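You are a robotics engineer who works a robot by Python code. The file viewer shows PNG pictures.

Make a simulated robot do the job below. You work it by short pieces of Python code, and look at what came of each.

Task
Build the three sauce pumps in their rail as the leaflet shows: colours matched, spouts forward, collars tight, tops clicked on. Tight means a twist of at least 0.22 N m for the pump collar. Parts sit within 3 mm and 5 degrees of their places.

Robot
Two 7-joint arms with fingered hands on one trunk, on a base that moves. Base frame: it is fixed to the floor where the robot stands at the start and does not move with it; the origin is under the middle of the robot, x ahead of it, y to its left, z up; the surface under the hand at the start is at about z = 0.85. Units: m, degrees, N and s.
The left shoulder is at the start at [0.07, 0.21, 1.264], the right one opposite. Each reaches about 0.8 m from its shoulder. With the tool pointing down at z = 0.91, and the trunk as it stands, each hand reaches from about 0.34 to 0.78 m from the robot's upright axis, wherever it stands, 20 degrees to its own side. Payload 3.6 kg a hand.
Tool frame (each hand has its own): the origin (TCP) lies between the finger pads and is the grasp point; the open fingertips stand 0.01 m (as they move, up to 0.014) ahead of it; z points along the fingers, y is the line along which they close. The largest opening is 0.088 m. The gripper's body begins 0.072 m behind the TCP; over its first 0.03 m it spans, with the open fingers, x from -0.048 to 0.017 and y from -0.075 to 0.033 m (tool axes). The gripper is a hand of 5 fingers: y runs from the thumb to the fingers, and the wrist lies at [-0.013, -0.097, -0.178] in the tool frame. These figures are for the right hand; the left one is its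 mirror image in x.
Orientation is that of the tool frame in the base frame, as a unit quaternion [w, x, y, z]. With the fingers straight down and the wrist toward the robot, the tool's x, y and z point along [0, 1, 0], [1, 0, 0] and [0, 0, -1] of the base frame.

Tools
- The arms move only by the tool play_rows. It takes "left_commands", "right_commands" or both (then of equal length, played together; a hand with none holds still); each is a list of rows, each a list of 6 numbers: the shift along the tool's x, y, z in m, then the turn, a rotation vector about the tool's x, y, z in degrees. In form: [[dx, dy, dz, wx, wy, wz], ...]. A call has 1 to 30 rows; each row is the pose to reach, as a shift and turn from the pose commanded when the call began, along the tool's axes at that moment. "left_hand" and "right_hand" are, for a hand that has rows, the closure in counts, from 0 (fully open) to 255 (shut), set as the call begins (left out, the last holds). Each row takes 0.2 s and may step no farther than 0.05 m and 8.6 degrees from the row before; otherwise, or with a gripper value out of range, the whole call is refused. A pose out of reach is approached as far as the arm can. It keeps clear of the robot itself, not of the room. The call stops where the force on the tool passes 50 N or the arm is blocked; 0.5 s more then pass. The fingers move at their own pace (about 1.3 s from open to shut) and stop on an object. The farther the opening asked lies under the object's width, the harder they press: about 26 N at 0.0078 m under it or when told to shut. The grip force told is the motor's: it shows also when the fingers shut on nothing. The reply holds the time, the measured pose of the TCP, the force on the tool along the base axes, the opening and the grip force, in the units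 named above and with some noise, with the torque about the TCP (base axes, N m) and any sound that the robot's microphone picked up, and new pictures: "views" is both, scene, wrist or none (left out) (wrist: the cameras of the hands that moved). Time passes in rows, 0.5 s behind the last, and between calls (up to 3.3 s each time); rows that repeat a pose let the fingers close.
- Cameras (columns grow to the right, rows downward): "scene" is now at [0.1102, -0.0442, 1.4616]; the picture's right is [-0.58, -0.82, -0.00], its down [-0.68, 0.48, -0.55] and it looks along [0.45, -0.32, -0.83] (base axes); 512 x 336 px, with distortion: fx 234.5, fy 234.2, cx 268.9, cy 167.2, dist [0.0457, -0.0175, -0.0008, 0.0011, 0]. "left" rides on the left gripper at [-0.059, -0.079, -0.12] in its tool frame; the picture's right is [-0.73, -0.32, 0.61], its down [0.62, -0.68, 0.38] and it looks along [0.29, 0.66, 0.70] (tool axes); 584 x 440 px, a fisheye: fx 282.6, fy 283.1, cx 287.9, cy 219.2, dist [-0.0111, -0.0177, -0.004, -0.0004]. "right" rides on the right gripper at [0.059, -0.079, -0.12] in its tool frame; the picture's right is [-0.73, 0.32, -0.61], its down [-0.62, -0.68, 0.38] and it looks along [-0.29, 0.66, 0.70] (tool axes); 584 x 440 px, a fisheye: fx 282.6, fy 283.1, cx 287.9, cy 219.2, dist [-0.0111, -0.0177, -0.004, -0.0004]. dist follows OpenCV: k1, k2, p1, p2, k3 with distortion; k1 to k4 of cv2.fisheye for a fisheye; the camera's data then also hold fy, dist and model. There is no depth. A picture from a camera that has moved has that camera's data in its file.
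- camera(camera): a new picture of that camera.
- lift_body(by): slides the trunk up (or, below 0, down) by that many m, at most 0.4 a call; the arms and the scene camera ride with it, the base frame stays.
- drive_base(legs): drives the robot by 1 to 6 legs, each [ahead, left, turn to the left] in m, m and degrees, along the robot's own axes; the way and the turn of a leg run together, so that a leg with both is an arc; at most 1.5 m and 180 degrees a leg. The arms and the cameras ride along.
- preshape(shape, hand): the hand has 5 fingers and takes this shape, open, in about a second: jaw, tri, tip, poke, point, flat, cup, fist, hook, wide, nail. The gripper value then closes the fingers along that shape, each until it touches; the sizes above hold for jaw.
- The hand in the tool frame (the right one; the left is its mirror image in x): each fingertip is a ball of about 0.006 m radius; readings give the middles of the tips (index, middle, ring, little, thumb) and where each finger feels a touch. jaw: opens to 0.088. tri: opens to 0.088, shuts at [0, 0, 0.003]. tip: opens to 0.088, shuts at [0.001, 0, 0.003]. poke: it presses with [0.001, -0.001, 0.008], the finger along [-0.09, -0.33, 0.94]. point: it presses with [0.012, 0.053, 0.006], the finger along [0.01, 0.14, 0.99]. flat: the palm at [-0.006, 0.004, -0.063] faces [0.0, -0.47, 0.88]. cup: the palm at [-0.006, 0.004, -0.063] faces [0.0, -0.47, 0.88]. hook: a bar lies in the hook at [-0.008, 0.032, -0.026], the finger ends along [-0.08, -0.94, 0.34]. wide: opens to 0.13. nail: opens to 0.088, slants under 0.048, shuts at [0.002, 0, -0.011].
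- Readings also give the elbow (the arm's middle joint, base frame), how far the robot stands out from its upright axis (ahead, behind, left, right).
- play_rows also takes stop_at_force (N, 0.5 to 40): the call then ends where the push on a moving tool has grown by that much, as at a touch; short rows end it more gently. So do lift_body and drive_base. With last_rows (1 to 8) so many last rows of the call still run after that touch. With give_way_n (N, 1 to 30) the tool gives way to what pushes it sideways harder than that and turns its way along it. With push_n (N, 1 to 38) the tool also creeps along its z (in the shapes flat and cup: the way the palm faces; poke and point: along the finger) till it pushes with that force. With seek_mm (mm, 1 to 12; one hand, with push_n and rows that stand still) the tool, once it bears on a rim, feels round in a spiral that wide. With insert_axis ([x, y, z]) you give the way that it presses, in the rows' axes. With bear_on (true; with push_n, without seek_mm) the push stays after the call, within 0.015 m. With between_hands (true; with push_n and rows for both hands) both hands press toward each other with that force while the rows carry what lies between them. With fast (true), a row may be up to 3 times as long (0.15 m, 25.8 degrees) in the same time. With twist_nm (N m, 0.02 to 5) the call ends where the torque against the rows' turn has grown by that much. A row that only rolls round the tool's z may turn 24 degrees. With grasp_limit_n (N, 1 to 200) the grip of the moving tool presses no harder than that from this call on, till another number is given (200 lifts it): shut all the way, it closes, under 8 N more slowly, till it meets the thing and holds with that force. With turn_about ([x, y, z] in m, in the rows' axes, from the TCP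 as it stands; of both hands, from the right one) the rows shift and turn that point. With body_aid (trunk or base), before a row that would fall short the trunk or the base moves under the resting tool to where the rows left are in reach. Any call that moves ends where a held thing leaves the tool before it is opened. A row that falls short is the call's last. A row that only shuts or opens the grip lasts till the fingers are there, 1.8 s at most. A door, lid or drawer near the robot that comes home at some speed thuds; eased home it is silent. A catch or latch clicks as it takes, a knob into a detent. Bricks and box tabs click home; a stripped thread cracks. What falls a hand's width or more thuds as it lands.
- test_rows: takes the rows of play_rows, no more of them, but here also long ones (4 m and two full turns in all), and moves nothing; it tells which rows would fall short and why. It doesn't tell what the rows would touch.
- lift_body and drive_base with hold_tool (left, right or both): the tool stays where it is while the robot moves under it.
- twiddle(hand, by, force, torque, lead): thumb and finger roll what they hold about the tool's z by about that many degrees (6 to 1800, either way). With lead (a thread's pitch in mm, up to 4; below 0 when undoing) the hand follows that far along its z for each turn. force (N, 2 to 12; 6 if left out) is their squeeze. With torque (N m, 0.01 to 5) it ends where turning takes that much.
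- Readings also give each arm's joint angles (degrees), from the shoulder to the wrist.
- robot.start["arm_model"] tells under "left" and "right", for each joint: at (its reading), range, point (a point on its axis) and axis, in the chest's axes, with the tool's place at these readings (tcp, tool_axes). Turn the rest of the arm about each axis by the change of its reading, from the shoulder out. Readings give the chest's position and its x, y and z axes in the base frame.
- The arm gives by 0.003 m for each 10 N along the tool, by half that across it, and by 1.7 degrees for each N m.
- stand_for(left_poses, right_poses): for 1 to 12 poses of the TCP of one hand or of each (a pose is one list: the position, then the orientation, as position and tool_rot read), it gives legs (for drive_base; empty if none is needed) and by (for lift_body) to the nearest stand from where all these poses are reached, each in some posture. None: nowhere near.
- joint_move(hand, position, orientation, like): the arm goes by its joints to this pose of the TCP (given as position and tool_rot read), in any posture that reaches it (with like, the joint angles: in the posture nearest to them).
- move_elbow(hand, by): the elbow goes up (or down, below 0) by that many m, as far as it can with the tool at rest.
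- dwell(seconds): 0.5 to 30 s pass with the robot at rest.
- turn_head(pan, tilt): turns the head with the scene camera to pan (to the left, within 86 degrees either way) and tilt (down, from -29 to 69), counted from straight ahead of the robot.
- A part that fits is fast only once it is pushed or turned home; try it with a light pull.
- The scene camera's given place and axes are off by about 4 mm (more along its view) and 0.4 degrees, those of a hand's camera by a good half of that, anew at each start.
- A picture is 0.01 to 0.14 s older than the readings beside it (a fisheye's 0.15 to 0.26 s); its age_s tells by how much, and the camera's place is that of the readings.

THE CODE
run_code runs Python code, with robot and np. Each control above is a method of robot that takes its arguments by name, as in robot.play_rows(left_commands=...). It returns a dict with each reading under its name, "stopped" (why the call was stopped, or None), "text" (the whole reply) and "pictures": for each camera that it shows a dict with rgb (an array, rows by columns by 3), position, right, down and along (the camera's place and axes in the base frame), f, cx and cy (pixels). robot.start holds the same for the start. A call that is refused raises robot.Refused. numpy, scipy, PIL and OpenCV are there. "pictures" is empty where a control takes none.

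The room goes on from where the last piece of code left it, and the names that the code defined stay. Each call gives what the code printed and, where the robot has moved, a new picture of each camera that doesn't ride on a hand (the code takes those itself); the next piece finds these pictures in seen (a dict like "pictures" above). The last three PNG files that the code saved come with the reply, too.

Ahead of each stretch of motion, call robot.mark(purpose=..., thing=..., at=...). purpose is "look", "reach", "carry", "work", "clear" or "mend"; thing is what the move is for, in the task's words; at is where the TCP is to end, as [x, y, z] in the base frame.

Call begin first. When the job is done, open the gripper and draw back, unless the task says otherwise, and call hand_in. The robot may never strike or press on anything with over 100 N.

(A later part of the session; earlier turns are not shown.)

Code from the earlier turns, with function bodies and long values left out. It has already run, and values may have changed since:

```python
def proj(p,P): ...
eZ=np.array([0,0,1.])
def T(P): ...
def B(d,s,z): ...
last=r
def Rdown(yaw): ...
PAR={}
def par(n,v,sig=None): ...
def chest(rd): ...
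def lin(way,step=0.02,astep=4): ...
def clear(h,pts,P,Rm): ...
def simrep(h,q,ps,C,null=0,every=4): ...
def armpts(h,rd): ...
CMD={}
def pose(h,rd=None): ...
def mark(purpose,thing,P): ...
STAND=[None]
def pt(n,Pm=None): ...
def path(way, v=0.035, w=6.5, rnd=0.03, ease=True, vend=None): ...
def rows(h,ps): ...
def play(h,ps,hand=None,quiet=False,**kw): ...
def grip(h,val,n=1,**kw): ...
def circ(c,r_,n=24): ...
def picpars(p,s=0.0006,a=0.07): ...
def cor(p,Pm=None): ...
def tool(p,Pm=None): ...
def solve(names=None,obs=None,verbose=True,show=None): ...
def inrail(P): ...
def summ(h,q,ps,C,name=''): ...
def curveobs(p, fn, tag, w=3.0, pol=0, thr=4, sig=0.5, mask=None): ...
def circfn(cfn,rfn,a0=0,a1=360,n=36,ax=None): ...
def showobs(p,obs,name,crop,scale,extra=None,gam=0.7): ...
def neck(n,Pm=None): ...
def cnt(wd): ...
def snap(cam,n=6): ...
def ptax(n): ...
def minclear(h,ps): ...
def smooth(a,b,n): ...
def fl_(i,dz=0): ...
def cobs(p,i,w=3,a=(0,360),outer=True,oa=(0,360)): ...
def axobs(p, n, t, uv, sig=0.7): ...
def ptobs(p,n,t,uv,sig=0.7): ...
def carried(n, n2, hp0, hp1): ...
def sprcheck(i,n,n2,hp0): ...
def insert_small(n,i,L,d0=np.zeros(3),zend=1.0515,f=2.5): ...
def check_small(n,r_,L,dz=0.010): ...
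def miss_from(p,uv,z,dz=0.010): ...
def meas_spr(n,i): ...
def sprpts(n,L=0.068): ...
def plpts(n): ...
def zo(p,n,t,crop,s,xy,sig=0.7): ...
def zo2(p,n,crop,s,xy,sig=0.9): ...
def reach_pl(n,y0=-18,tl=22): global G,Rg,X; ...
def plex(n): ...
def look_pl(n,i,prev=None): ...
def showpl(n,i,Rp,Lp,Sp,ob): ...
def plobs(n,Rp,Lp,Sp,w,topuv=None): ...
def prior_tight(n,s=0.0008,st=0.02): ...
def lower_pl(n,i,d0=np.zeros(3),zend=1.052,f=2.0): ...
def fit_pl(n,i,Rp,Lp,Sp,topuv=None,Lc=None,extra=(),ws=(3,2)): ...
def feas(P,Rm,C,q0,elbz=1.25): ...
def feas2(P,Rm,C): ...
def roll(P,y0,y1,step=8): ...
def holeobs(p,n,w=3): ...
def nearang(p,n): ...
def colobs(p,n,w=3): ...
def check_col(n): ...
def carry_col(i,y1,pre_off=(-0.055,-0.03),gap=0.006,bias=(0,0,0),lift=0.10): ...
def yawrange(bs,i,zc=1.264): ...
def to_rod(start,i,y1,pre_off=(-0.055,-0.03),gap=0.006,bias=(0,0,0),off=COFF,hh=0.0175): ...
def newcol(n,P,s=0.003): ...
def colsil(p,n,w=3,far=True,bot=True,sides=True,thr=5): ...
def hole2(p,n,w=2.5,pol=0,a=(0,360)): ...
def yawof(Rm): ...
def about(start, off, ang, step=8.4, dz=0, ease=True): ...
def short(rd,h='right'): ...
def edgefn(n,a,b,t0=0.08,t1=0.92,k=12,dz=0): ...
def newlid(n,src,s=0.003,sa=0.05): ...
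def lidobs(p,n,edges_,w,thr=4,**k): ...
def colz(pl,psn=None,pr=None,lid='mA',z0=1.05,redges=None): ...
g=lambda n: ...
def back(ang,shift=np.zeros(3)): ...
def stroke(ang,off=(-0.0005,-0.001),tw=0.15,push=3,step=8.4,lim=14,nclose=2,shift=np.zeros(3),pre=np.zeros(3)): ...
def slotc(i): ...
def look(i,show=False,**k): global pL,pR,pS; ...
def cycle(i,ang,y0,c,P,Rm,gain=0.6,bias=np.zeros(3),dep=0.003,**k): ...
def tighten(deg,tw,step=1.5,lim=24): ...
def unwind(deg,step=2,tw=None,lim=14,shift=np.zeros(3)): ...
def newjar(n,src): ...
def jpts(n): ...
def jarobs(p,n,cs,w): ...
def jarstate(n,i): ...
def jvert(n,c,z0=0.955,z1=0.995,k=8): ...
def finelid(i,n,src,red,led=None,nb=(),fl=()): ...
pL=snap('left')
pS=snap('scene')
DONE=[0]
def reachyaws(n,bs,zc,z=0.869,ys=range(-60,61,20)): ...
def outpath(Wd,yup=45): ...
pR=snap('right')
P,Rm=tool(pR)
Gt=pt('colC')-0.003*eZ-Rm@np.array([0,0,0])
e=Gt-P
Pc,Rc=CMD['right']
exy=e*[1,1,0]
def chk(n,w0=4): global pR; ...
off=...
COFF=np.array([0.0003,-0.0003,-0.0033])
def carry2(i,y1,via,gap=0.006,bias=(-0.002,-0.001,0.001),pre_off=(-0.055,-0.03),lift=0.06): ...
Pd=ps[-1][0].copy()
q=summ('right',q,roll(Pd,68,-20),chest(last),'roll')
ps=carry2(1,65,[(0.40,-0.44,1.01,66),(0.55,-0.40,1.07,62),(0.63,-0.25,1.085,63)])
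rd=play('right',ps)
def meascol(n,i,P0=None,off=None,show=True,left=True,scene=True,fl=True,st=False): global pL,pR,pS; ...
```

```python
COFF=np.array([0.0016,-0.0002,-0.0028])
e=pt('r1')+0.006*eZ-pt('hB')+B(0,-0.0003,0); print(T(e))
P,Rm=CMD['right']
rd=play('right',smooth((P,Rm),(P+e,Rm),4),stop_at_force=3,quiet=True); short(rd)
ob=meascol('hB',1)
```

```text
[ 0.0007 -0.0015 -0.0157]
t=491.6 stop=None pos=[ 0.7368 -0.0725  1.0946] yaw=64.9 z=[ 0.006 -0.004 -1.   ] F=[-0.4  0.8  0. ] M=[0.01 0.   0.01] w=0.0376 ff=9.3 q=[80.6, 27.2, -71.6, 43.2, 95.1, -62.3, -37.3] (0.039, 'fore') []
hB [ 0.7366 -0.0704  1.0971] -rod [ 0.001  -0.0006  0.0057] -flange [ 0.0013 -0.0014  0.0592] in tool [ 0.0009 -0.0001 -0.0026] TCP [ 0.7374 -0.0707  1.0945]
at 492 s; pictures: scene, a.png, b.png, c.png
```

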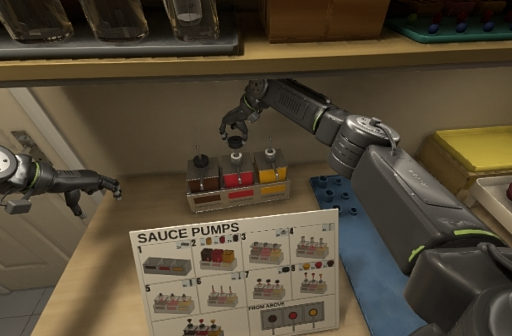

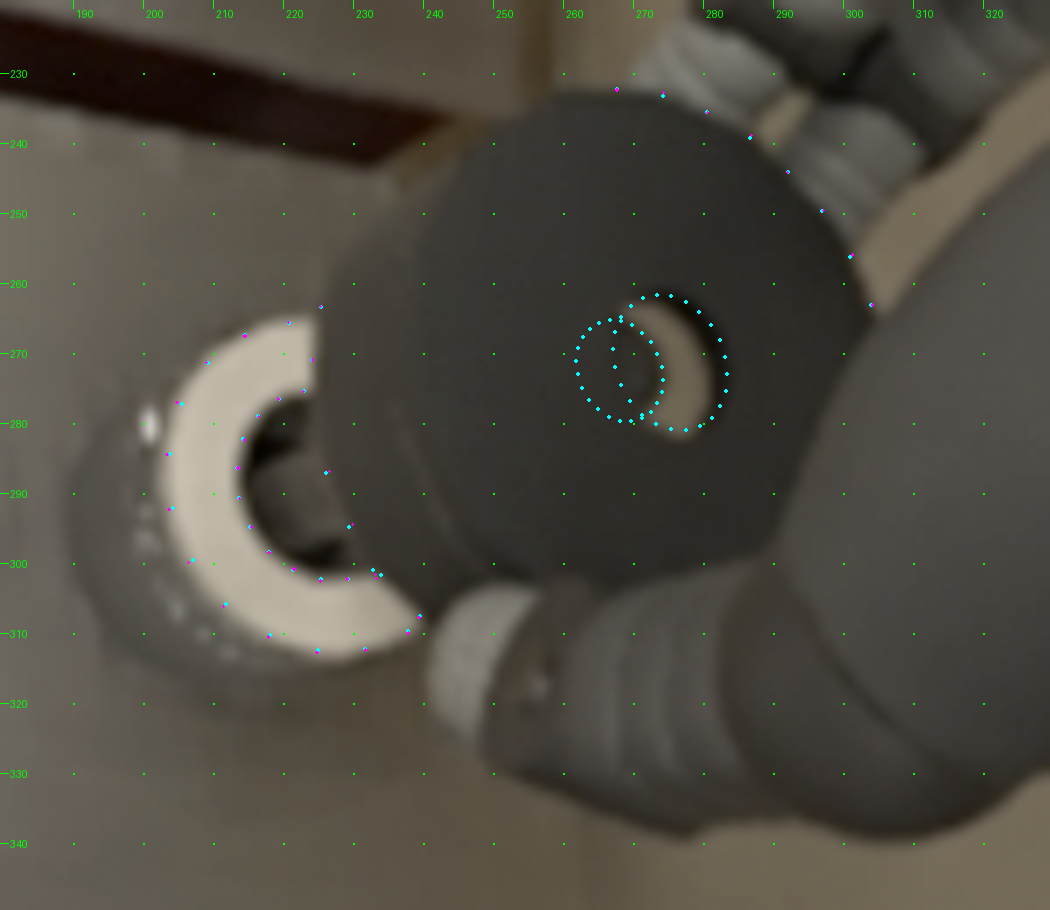

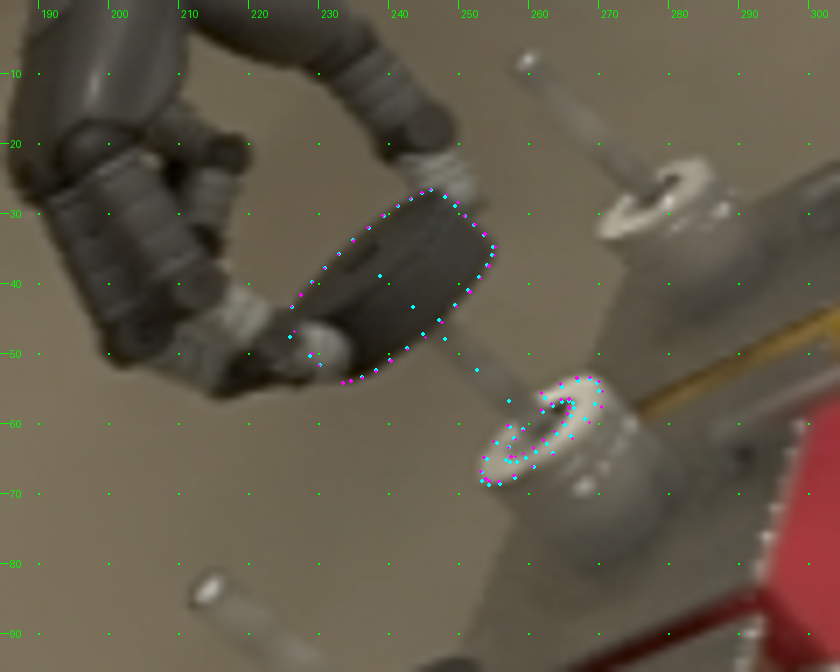

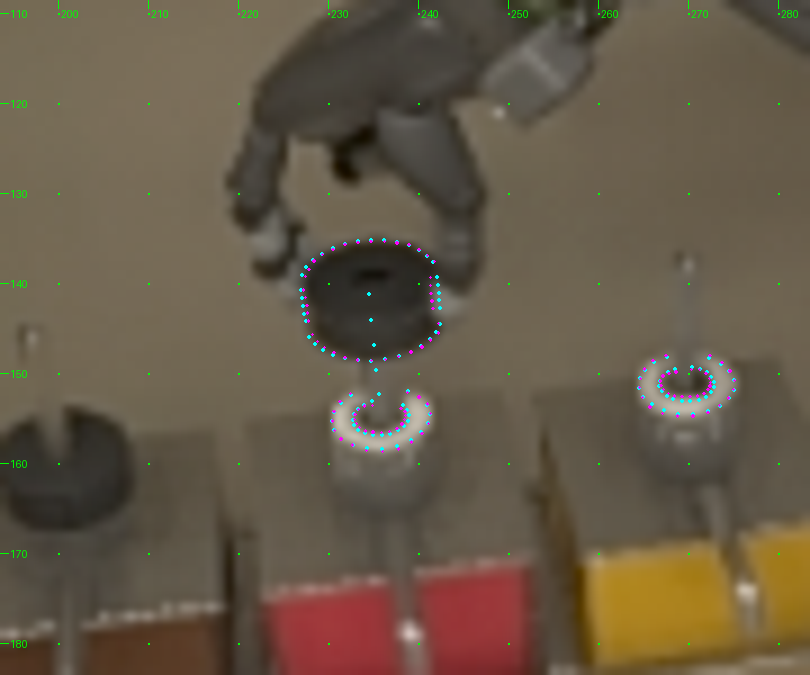

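```python
P,Rm=CMD['right']; e=B(-0.0011,0.0009,0)
ps=[(P+e-z*eZ,Rm) for z in(0.0015,0.0035,0.006,0.009,0.014,0.02,0.026)]
rd=play('right',ps,stop_at_force=3,quiet=True); short(rd)
ob=meascol('hB',1,fl=False)
```

```text
t=493.6 stop=None pos=[ 0.7334 -0.0723  1.0692] yaw=64.9 z=[ 0.006 -0.002 -1.   ] F=[ 0.  -0.3 -0.4] M=[-0.    0.01  0.04] w=0.0375 ff=9.5 q=[77.9, 27.1, -71.1, 43.1, 94.6, -60.2, -38.3] (0.056, 'fore') []
hB [ 0.7335 -0.0719  1.0734] -rod [-0.002  -0.0021 -0.018 ] -flange [-0.0017 -0.0029  0.0355] in tool [ 0.001  -0.0009 -0.0041] TCP [ 0.7348 -0.0716  1.0693]
at 494 s; pictures: scene, a.png, b.png, c.png
```

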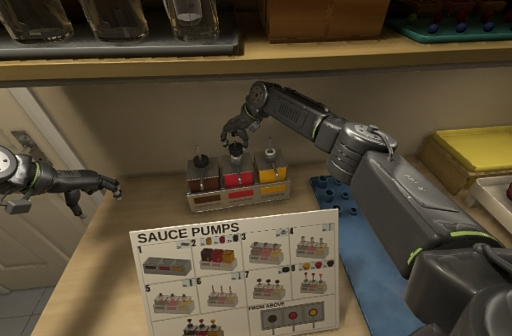

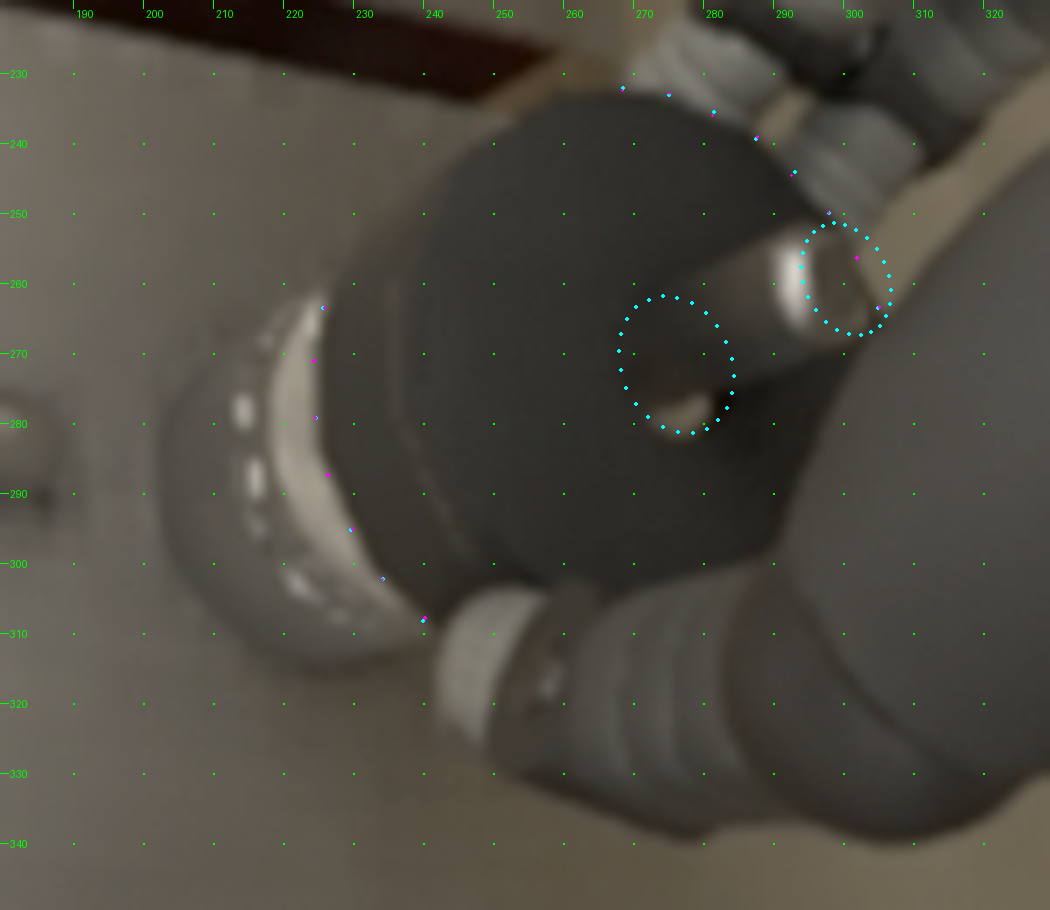

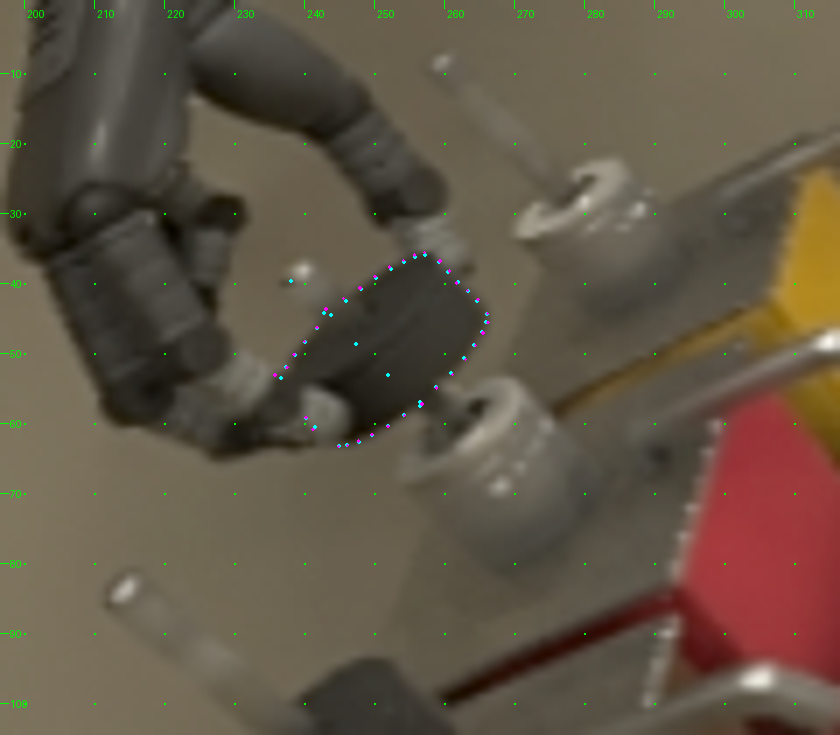

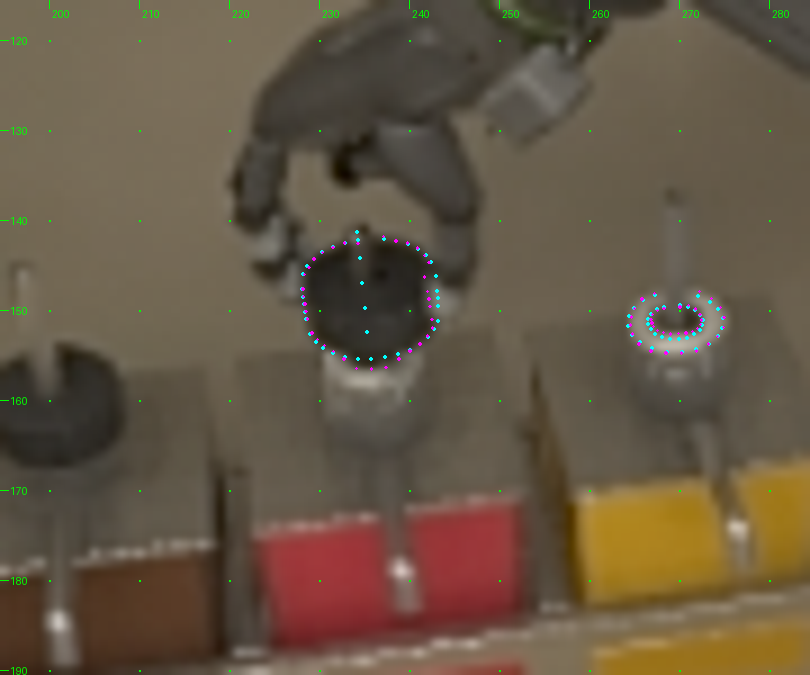

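```python
def meas2(n,i,red,nb=(),arc=True):
    ns=newcol(n,pt(n),0.002); m='m%d'%i
    for w in(3,2,1.5):
        a=nearang(pR,'c%d'%i)
        ob=colsil(pR,n,w,sides=False)+lidobs(pR,m,red,w)+sum([lidobs(pR,mm,e,w) for mm,e in nb],[])
        if arc: ob+=[curveobs(pR,circfn(lambda Pm:pt('c%d'%i,Pm),lambda Pm:Pm['cyl.rf'],a-50,a+50,10),'fl',w=w,pol=1,thr=8)]
        ob+=colsil(pL,n,min(w,2))+lidobs(pL,'m0',[('FL','BL',0.05,0.95),('BL','BR',0.05,0.3)],min(w,2))+lidobs(pL,m,[('FR','BR',0.05,0.5)],1.5)
        ob=[o for o in ob if len(o[2])]; solve(ns+picpars(pR)+picpars(pL),ob,verbose=w<2)
    P,Rm=tool(pR); print(n,T(pt(n)).round(4),'-neck',T(pt(n)-neck(m)).round(4),'-flange',T(pt(n)-pt('c%d'%i)).round(4),'in tool',(Rm.T@(pt(n)-P)).round(4),'TCP',T(P))
    showobs(pR,ob,'a.png',(80,150,340,420),4); return ob
ob=meas2('hB',1,[('FL','FR',0.03,0.4),('FL','FR',0.6,0.97),('FL','BL',0.05,0.8),('FR','BR',0.05,0.95)],[('m0',[('FL','FR',0.6,0.97),('FR','BR',0.05,0.9)])])
```

```text
R_309:hBfar=0.36 R_309:hBbot=0.19 R_309:m1FLFR=0.16 R_309:m1FLFR=0.17 R_309:m1FLBL=0.26 R_309:m1FRBR=0.52 R_309:m0FLFR=0.27 R_309:m0FRBR=0.48 L_310:hBfar=0.45 L_310:hBbot=0.40 L_310:hBsil1=0.38 L_310:hBsil-1=0.36 L_310:m0FLBL=0.38 L_310:m0BLBR=0.27 L_310:m1FRBR=0.49
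hB.d=0.7344(0.2); hB.s=-0.0715(0.2); hB.z=1.0736(0.2)
hB [ 0.7344 -0.0715  1.0736] -neck [-0.0006 -0.0028  0.0382] -flange [-0.0009 -0.0025  0.0357] in tool [ 0.0009 -0.0004 -0.0033] TCP [ 0.7353 -0.0715  1.0703]
at 494 s; pictures: a.png
```

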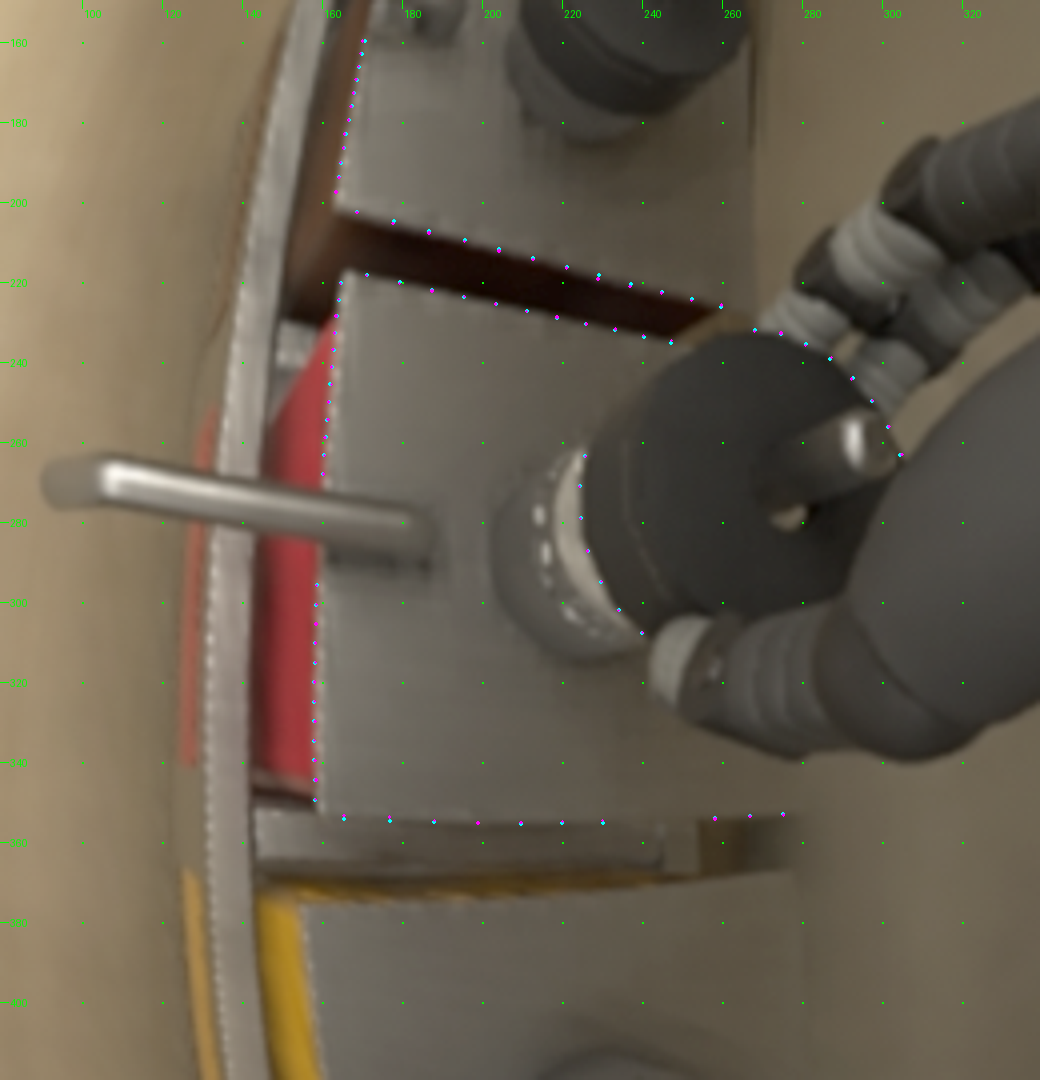

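```python
P,Rm=CMD['right']; e=B(0.0007,0.0028,-0.014)
rd=play('right',[(P+e*[1,1,0]*min(1,k/2)+e[2]*k/3*eZ,Rm) for k in(1,2,3)],stop_at_force=3,quiet=True); short(rd)
pR=snap('right'); pL=snap('left'); P,Rm=tool(pR); newcol('hB',P+Rm@np.array([0.0009,-0.0004,-0.0033]))
RED1=[('FL','FR',0.03,0.4),('FL','FR',0.6,0.97),('FL','BL',0.05,0.7),('FR','BR',0.05,0.95)]; NB1=[('m0',[('FL','FR',0.6,0.97),('FR','BR',0.05,0.8)])]
ob=meas2('hB',1,RED1,NB1,arc=False)
```

```text
t=494.6 stop=None pos=[ 0.735  -0.0691  1.0563] yaw=64.9 z=[ 0.006 -0.002 -1.   ] F=[ 0.3  0.1 -0.5] M=[0.02 0.01 0.  ] w=0.0375 ff=9.5 q=[76.7, 25.7, -70.8, 41.0, 94.5, -59.1, -39.7] (0.065, 'fore') []
R_312:hBfar=0.31 R_312:hBbot=0.37 R_312:m1FLFR=0.17 R_312:m1FLFR=0.25 R_312:m1FLBL=0.17 R_312:m1FRBR=0.28 R_312:m0FLFR=0.20 R_312:m0FRBR=0.47 L_313:hBfar=0.29 L_313:hBbot=0.38 L_313:hBsil1=0.47 L_313:hBsil-1=0.54 L_313:m0FLBL=0.43 L_313:m0BLBR=0.36 L_313:m1FRBR=0.58
hB.d=0.7355(0.2); hB.s=-0.0679(0.2); hB.z=1.0594(0.2)
hB [ 0.7355 -0.0679  1.0594] -neck [0.0005 0.0008 0.0239] -flange [0.0002 0.0011 0.0215] in tool [ 0.0005  0.0001 -0.0027] TCP [ 0.7359 -0.0681  1.0567]
at 495 s; pictures: scene, a.png
```

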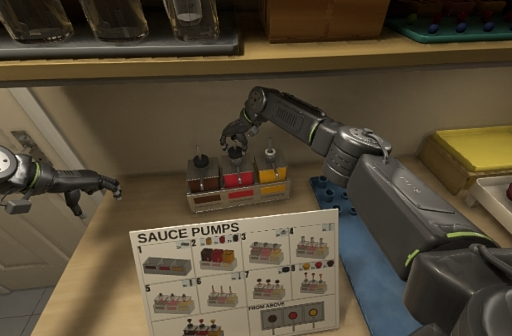

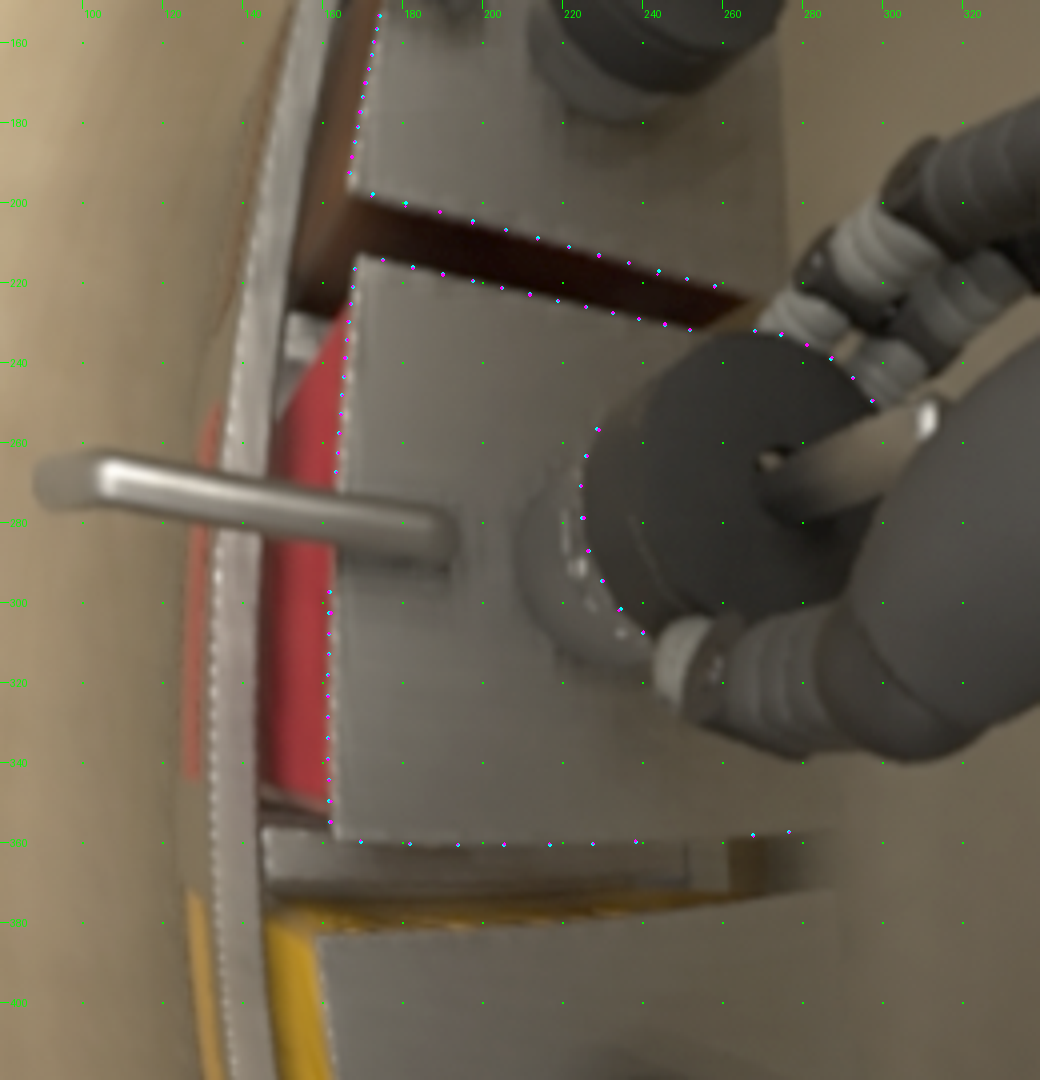

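```python
P,Rm=CMD['right']; e=B(-0.0003,-0.0008,0)
ps=[(P+e-z*eZ,Rm) for z in np.arange(0.002,0.0141,0.002)]
rd=play('right',ps,stop_at_force=3,quiet=True); short(rd)
if rd['stopped']: CMD['right']=(B(*T(P+e)[:2],pose('right')[0][2]),Rm)
pR=snap('right'); pL=snap('left'); Pt,Rt_=tool(pR); newcol('hB',Pt+Rt_@np.array([0.0007,-0.0002,-0.003]))
ob=meas2('hB',1,RED1,NB1,arc=False)
ps=about(CMD['right'],(0.0006,-0.0002),85); print(minclear('right',ps),robot.test_rows(right_commands=rows('right',ps))['text'][:200])
```

```text
t=496.5 stop=stopped in row 7 (right hand): the force on the tool changed by as much as was asked; the  pos=[ 0.735  -0.0698  1.05  ] yaw=64.9 z=[ 0.006 -0.002 -1.   ] F=[ 0.9  0.1 -0.1] M=[ 0.02 -0.04  0.  ] w=0.0376 ff=11.7 q=[75.9, 25.7, -70.4, 40.6, 94.3, -58.6, -40.4] (0.07, 'fore') []
R_314:hBfar=0.52 R_314:hBbot=0.26 R_314:m1FLFR=0.33 R_314:m1FLFR=0.16 R_314:m1FLBL=0.17 R_314:m1FRBR=0.36 R_314:m0FLFR=0.24 R_314:m0FRBR=0.41 L_315:hBfar=0.30 L_315:hBbot=0.41 L_315:hBsil1=0.43 L_315:hBsil-1=0.55 L_315:m0FLBL=0.49 L_315:m0BLBR=0.23 L_315:m1FRBR=0.73
hB.d=0.7352(0.2); hB.s=-0.0689(0.2); hB.z=1.0514(0.2)
hB [ 0.7352 -0.0689  1.0514] -neck [ 0.0002 -0.0003  0.0159] -flange [-0.0001  0.0001  0.0135] in tool [ 0.0011 -0.0005 -0.0038] TCP [ 0.7364 -0.069   1.0476]
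(0.063, np.float64(6.025540541454921e-05), np.float64(5.247908915056428)) every row is in reach
right fingertips at the last pose, as now bent (base frame): [[0.672, -0.363, 1.045], [0.661, -0.374, 1.045], [0.631, -0.365, 1.103], [0.624, -0.372, 1.107], [0.63, -0.334, 1.045
at 496 s; pictures: scene, a.png
```

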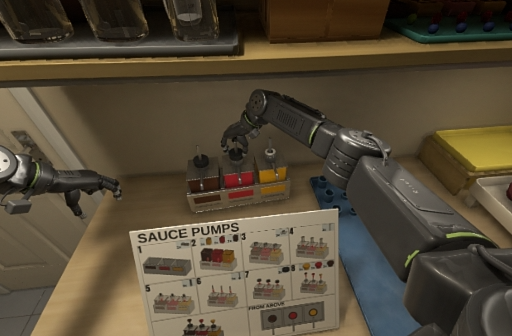

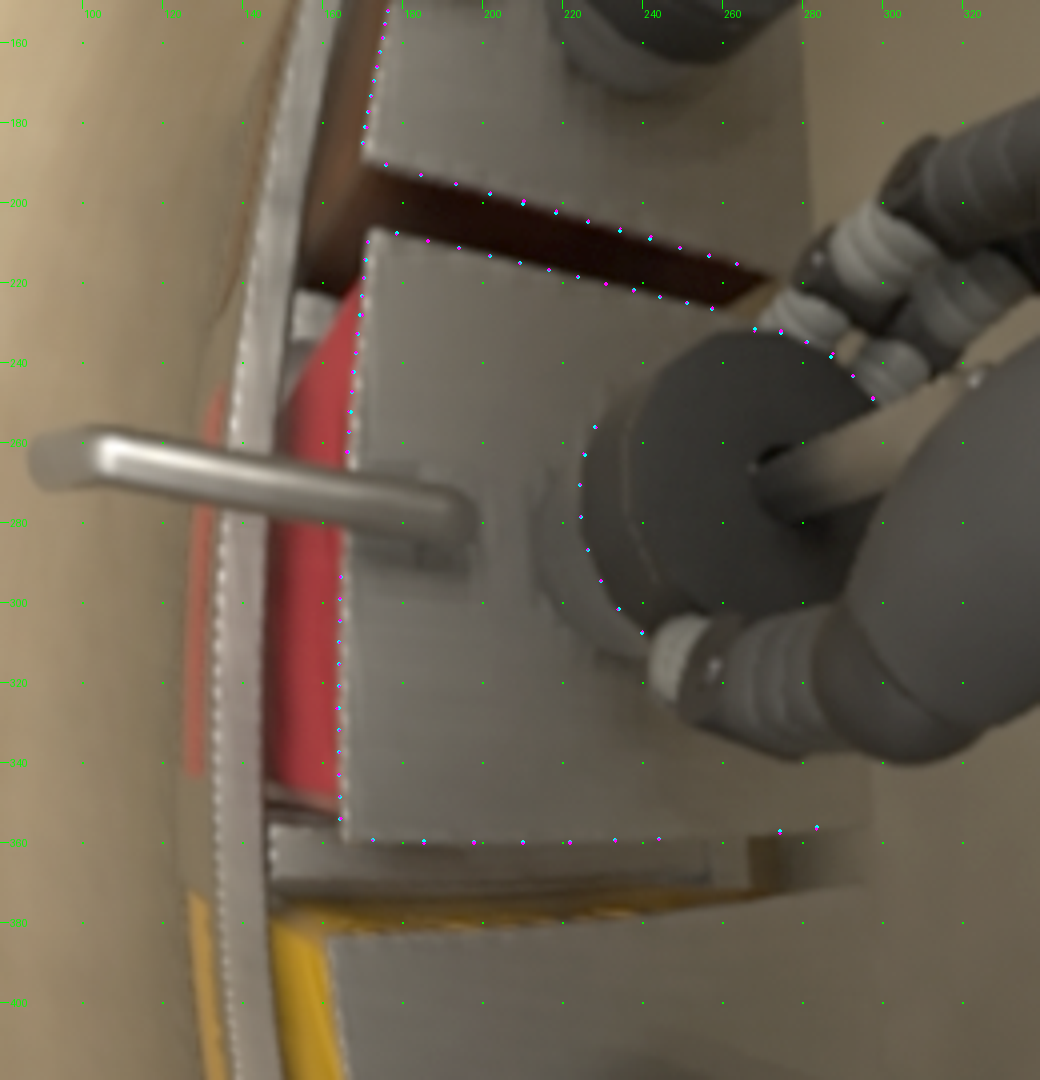

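```python
def look2(i,red,nb=(),show=False,dz=-0.0006,left=True):
    global pL,pS,pR
    pR=snap('right',3); pS=snap('scene',3); pL=snap('left',3) if left else None
    ns=newlid('mT','mT'); par('hT.z',PAR['hT.z']+dz,0.001)
    cf=lambda Pm:B(Pm['mT.d'],Pm['mT.s'],Pm['hT.z'])
    for w in(5,3,1.5):
        ob=[]
        for p in (pL,pS,pR):
            if p is None: continue
            v=T(cor(p)['position']-cf(PAR)); a=np.degrees(np.arctan2(v[1],v[0])); ww=w if p is pR else min(w,2)
            ob+=[curveobs(p,circfn(cf,lambda Pm:Pm['col.r'],a+105,a+255,14),'far',w=ww,pol=-1,thr=5),curveobs(p,circfn(lambda Pm:cf(Pm)-Pm['col.h']*eZ,lambda Pm:Pm['col.r'],a-75,a+75,14),'bot',w=ww,pol=-1,thr=5)]
        ob+=lidobs(pR,'mT',red,w)+sum([lidobs(pR,mm,e,min(w,3)) for mm,e in nb],[])
        ob=[o for o in ob if len(o[2])]; solve(ns+['hT.z']+(picpars(pR) if nb else []),ob,verbose=False)
    c=cf(PAR); P,Rm=tool(pR); print('   collar z',round(c[2],4),'in tool',(Rm.T@(c-P)).round(4),'off slot',(inrail(c)[0][:2]-[0,(1-i)*PAR['rail.p']]).round(4),'yaw',round(np.degrees(PAR['mT.a']-PAR['rail.a']),1))
    if show: showobs(pR,ob,'a.png',(80,150,340,420),4)
    return c,P,Rm
newlid('mT','m1'); par('hT.z',1.0514,0.001)
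mark('work','screw the collar onto the strawberry pump',B(0.7326,-0.0689,1.039))
TOT=0
rd=stroke(86,off=(0.0006,-0.0002),push=4,nclose=0,shift=B(-0.0015,0,0)); TOT+=86
if not rd['stopped']:
    rd=back(67-yawof(CMD['right'][1]),0.0015*eZ); short(rd); c,P,Rm=look2(1,RED1,NB1,show=True)
    for k in range(2):
        rd=cycle(1,88,67,c,P,Rm); TOT+=88
        if rd['stopped']: break
        c,P,Rm=look2(1,RED1,NB1,show=True)
```

```text
t=499.2 stop=None pos=[ 0.7313 -0.0718  1.0471] yaw=-20.8 z=[ 0.003  0.    -1.   ] F=[-0.3 -1.1  3.2] M=[-0.    0.01  0.06] w=0.0368 ff=13.7 q=[77.8, 21.5, -81.4, 57.5, 41.6, -78.5, 79.4] (0.07, 'fore') []
t=502.5 stop=None pos=[ 0.7314 -0.0705  1.0482] yaw=67.2 z=[ 0.004  0.004 -1.   ] F=[-0.5  1.  -1. ] M=[ 0.01 -0.01 -0.01] w=0.0686 ff=0.1 q=[75.4, 25.6, -68.8, 40.3, 94.8, -60.0, -43.4] (0.067, 'upper') []
   collar z 1.0505 in tool [ 0.0013  0.0023 -0.0039] off slot [0.001  0.0011] yaw 3.2
pre [-0.0003  0.0026  0.0009] shift [-0.0006 -0.0007  0.    ]
t=505.7 stop=None pos=[ 0.7311 -0.0701  1.0466] yaw=-21.2 z=[ 0.01   0.007 -1.   ] F=[ 1.7 -0.9  3. ] M=[-0.   -0.02  0.03] w=0.0387 ff=13.9 q=[77.2, 21.3, -79.9, 57.7, 40.4, -79.0, 79.5] (0.069, 'upper') []
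   collar z 1.0501 in tool [ 0.0006 -0.0005 -0.0037] off slot [0.0015 0.0002] yaw -0.6
pre [-0.0006  0.0006  0.0007] shift [-0.0009 -0.0002  0.    ]
t=510.9 stop=None pos=[ 0.7314 -0.0682  1.0459] yaw=-21.0 z=[ 0.008  0.006 -1.   ] F=[0.9 0.4 2.6] M=[-0.01 -0.    0.06] w=0.0374 ff=14.2 q=[75.9, 20.9, -78.3, 57.3, 39.0, -78.9, 78.8] (0.066, 'upper') []
   collar z 1.0496 in tool [ 0.     -0.0014 -0.005 ] off slot [-0.0009 -0.0017] yaw -2.1
at 513 s; pictures: scene, a.png
```

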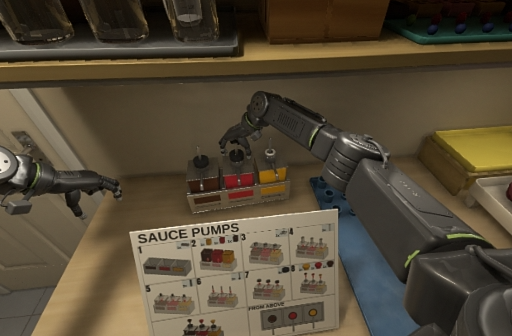

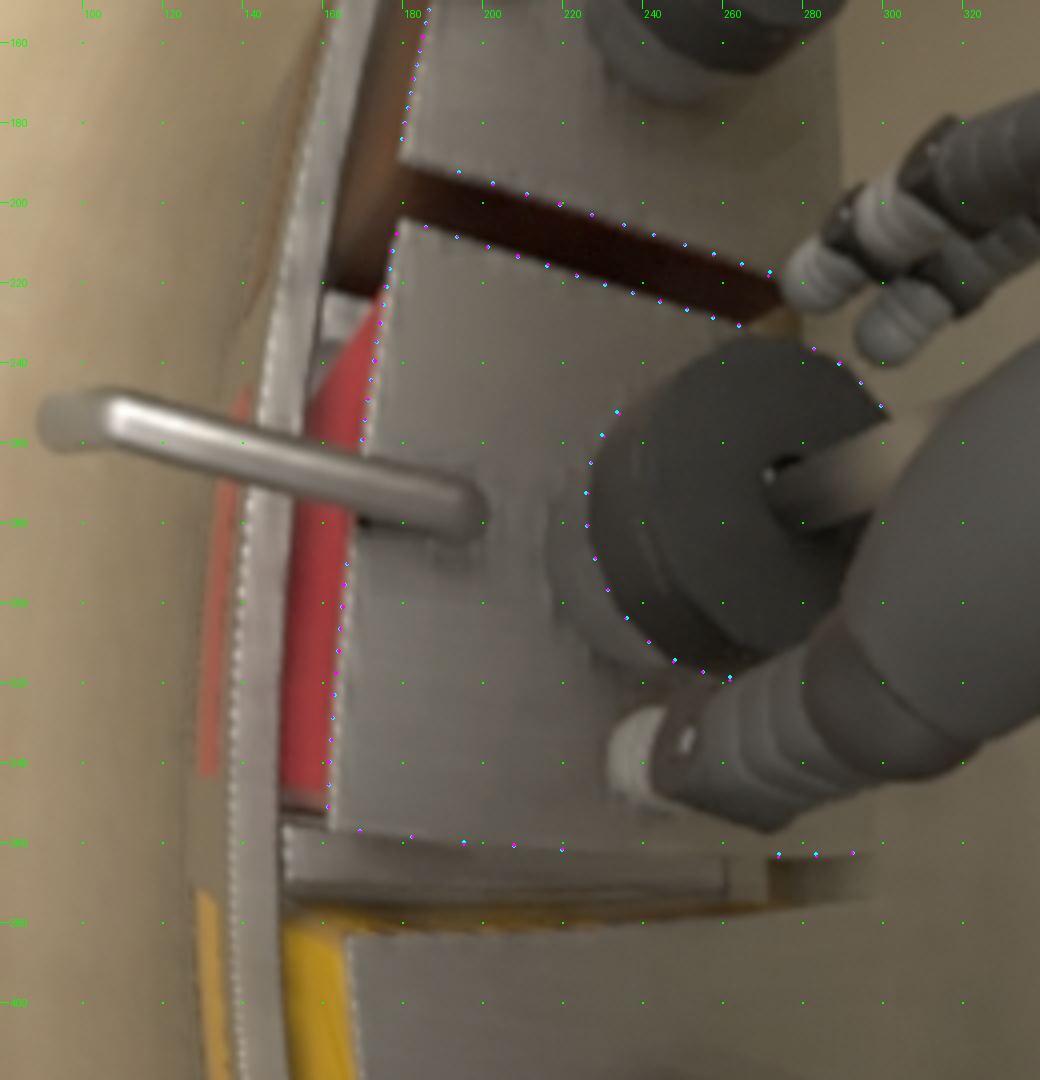

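```python
def run_strokes(i,ang,y0,red,nb,nmax,left=True):
    global c,P,Rm,TOT,rd
    for k in range(nmax):
        rd=cycle(i,ang,y0,c,P,Rm); TOT+=ang
        if rd['stopped']: print(rd['stopped']); break
        c,P,Rm=look2(i,red,nb,show=True,left=left)
        cl=min(v[0] for v in clear('right',*armpts('right',last)).values())
        o=Rm.T@(c-P)
        if P[2]<1.034 or cl<0.025 or np.hypot(o[0],o[1])>0.0045: print('check',cl,o); break
    print(TOT)
run_strokes(1,88,67,RED1,NB1,7)
```

```text
pre [-0.0005 -0.0002  0.002 ] shift [0.0004 0.0011 0.    ]
t=516.2 stop=None pos=[ 0.732  -0.0703  1.0456] yaw=-21.2 z=[ 0.007  0.004 -1.   ] F=[1.1 0.7 2.3] M=[ 0.02 -0.    0.03] w=0.0377 ff=14.0 q=[75.6, 20.9, -77.2, 57.3, 38.3, -79.4, 78.5] (0.065, 'upper') []
   collar z 1.0484 in tool [ 0.0011 -0.0005 -0.0039] off slot [ 0.0015 -0.0009] yaw -0.9
pre [-0.0009  0.0007  0.0009] shift [-0.001   0.0005  0.    ]
t=521.4 stop=None pos=[ 0.7314 -0.069   1.0454] yaw=-21.3 z=[ 0.006 -0.003 -1.   ] F=[3.2 0.3 1.2] M=[-0.02 -0.01  0.05] w=0.0371 ff=14.5 q=[75.3, 20.8, -76.2, 57.7, 37.3, -80.3, 78.3] (0.063, 'upper') []
   collar z 1.0481 in tool [ 0.0006 -0.0002 -0.0034] off slot [-0.0002 -0.0006] yaw -0.6
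pre [-0.0005  0.0008  0.0005] shift [0.0001 0.0004 0.    ]
t=526.5 stop=None pos=[ 0.7319 -0.0675  1.0438] yaw=-20.9 z=[ 0.006  0.006 -1.   ] F=[2.6 2.  4.6] M=[ 0.   -0.01  0.02] w=0.0376 ff=13.9 q=[74.6, 20.9, -75.4, 57.8, 36.9, -80.0, 77.9] (0.059, 'upper') []
   collar z 1.0479 in tool [ 0.0007 -0.0008 -0.0055] off slot [ 0.0009 -0.0014] yaw 0.5
pre [-0.0007  0.0004  0.0025] shift [-0.0006  0.0008  0.    ]
t=531.6 stop=None pos=[ 0.731  -0.0697  1.0454] yaw=-21.0 z=[ 0.007  0.002 -1.   ] F=[2.5 0.2 1.7] M=[ 0.01 -0.01 -0.01] w=0.0381 ff=14.2 q=[74.3, 20.9, -74.9, 58.0, 36.2, -80.4, 77.7] (0.059, 'upper') []
   collar z 1.0474 in tool [ 0.0007 -0.0005 -0.0036] off slot [-0.0002 -0.001 ] yaw 1.2
pre [-0.0007  0.0006  0.0006] shift [0.0001 0.0006 0.    ]
t=536.6 stop=None pos=[ 0.7314 -0.0698  1.0446] yaw=-20.9 z=[ 0.007  0.004 -1.   ] F=[ 1.3 -1.4  3.2] M=[-0.02 -0.05  0.04] w=0.0372 ff=14.3 q=[74.1, 21.1, -74.3, 58.4, 36.0, -80.5, 77.6] (0.057, 'upper') []
   collar z 1.0469 in tool [-0.0004 -0.0021 -0.003 ] off slot [ 0.0001 -0.002 ] yaw 0.7
pre [-0.0004 -0.0007  0.    ] shift [-0.0001  0.0012  0.    ]
t=543.5 stop=None pos=[ 0.731  -0.0688  1.042 ] yaw=-21.1 z=[ 0.009 -0.003 -1.   ] F=[ 0.6 -1.5  1.9] M=[0.02 0.03 0.04] w=0.0362 ff=14.3 q=[74.0, 20.6, -74.1, 57.7, 35.6, -80.5, 77.5] (0.057, 'upper') []
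   collar z 1.0464 in tool [ 0.0012 -0.0008 -0.0044] off slot [-0.0025  0.0007] yaw 2.6
pre [-0.001   0.0006  0.0014] shift [ 0.0015 -0.0003  0.    ]
t=548.5 stop=None pos=[ 0.7327 -0.0697  1.0437] yaw=-21.0 z=[ 0.007 -0.001 -1.   ] F=[ 1.2 -0.8  3.4] M=[-0.01  0.06  0.06] w=0.036 ff=13.5 q=[74.2, 20.5, -74.2, 57.3, 35.7, -80.4, 77.2] (0.057, 'upper') []
   collar z 1.0458 in tool [ 0.002  -0.0014 -0.003 ] off slot [-0.0023 -0.0006] yaw 0.2
878
at 550 s; pictures: scene, a.png
```

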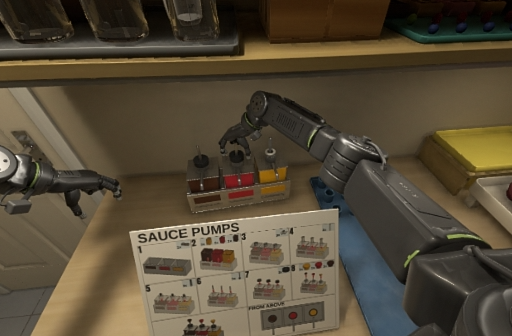

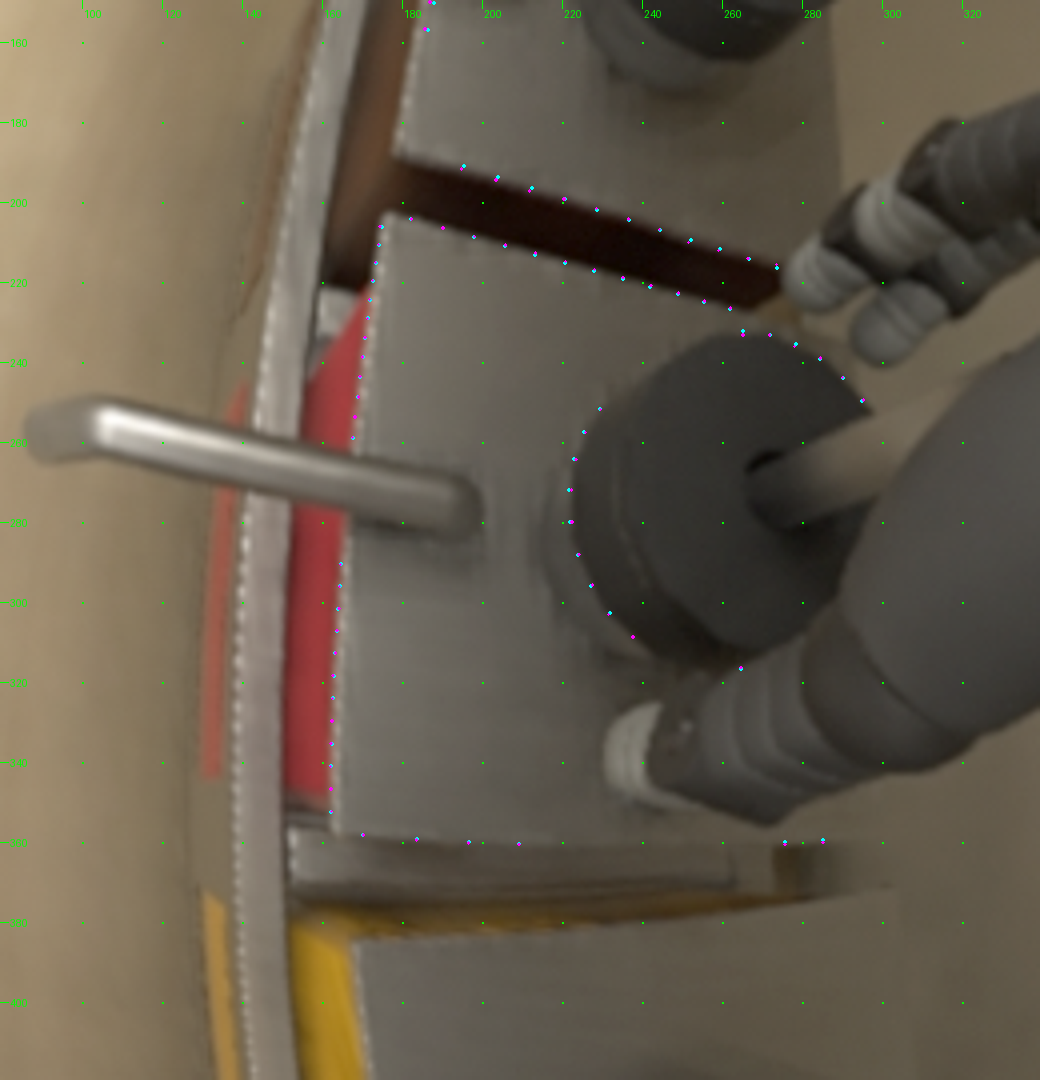

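```python
run_strokes(1,88,67,RED1,NB1,8)
```

```text
pre [-0.0017  0.0004  0.    ] shift [0.0013 0.0005 0.    ]
t=553.5 stop=None pos=[ 0.7307 -0.0703  1.0416] yaw=-21.2 z=[ 0.008  0.003 -1.   ] F=[ 1.3 -0.8  2.3] M=[-0.03 -0.03  0.01] w=0.0377 ff=14.1 q=[73.6, 20.4, -73.5, 57.3, 35.1, -80.4, 77.4] (0.055, 'upper') []
   collar z 1.0452 in tool [ 0.0016 -0.0027 -0.0035] off slot [-0.0016 -0.001 ] yaw -1.3
pre [-0.0018 -0.0005  0.0004] shift [0.0009 0.0006 0.    ]
t=558.8 stop=None pos=[ 0.7318 -0.0687  1.0411] yaw=-20.9 z=[ 0.006  0.    -1.   ] F=[ 0.3 -1.   2.4] M=[ 0.02 -0.    0.04] w=0.0365 ff=14.6 q=[73.3, 20.3, -72.9, 57.1, 34.6, -80.4, 76.6] (0.054, 'upper') []
   collar z 1.0446 in tool [ 0.0015  0.0015 -0.004 ] off slot [-0.      0.0019] yaw -2.0
pre [-0.0007  0.0022  0.0011] shift [ 0.0001 -0.0011  0.    ]
t=563.9 stop=None pos=[ 0.7327 -0.0714  1.0427] yaw=-21.0 z=[ 0.01   0.002 -1.   ] F=[-1.8 -1.5  3.4] M=[ 0.    0.02 -0.02] w=0.0361 ff=14.1 q=[73.0, 20.1, -72.1, 56.7, 34.0, -80.3, 76.2] (0.054, 'upper') []
   collar z 1.0441 in tool [ 0.0013  0.0007 -0.0029] off slot [-0.0001  0.0014] yaw -2.9
pre [-0.0007  0.0016 -0.    ] shift [ 0.0001 -0.0008  0.    ]
t=569.0 stop=None pos=[ 0.7334 -0.0694  1.0396] yaw=-21.1 z=[ 0.007  0.004 -1.   ] F=[1.4 1.3 3.9] M=[-0.02  0.02  0.  ] w=0.0376 ff=14.1 q=[73.1, 20.1, -72.3, 56.6, 34.2, -80.2, 76.6] (0.05, 'upper') []
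   collar z 1.0436 in tool [ 0.0017 -0.0003 -0.0056] off slot [ 0.0008 -0.0003] yaw -2.8
pre [-0.0013  0.001   0.0026] shift [-0.0005  0.0001  0.    ]
t=574.1 stop=None pos=[ 0.7323 -0.0713  1.0405] yaw=-21.1 z=[ 0.011  0.003 -1.   ] F=[ 1.2 -0.3  3.4] M=[0.02 0.02 0.04] w=0.0371 ff=13.5 q=[72.6, 20.4, -71.8, 57.5, 33.6, -80.4, 76.8] (0.051, 'upper') []
   collar z 1.0433 in tool [ 0.001  -0.0003 -0.0034] off slot [-0.0004 -0.0001] yaw -3.1
pre [-0.0008  0.0009  0.0004] shift [0.0002 0.0001 0.    ]
t=579.2 stop=None pos=[ 0.7309 -0.0709  1.0392] yaw=-20.8 z=[ 0.003  0.    -1.   ] F=[ 0.1 -0.6  2. ] M=[0.01 0.02 0.  ] w=0.0369 ff=14.1 q=[72.3, 20.0, -71.0, 56.9, 33.2, -80.7, 75.7] (0.049, 'upper') []
   collar z 1.0426 in tool [ 0.0018 -0.0006 -0.0038] off slot [ 0.0007 -0.0001] yaw -2.5
pre [-0.0014  0.0009  0.0008] shift [-0.0004  0.      0.    ]
t=584.3 stop=stopped in row 13 (right hand): the torque grew by the amount asked; the commanded pose is pos=[ 0.7327 -0.07    1.039 ] yaw=-12.8 z=[ 0.004  0.005 -1.   ] F=[0.7 1.3 0.5] M=[ 0.01 -0.02  0.16] w=0.0363 ff=14.2 q=[71.8, 22.8, -70.9, 60.4, 35.1, -76.5, 69.5] (0.048, 'upper') []
stopped in row 13 (right hand): the torque grew by the amount asked; the commanded pose is now the measured one
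1494
at 584 s; pictures: scene, a.png
```

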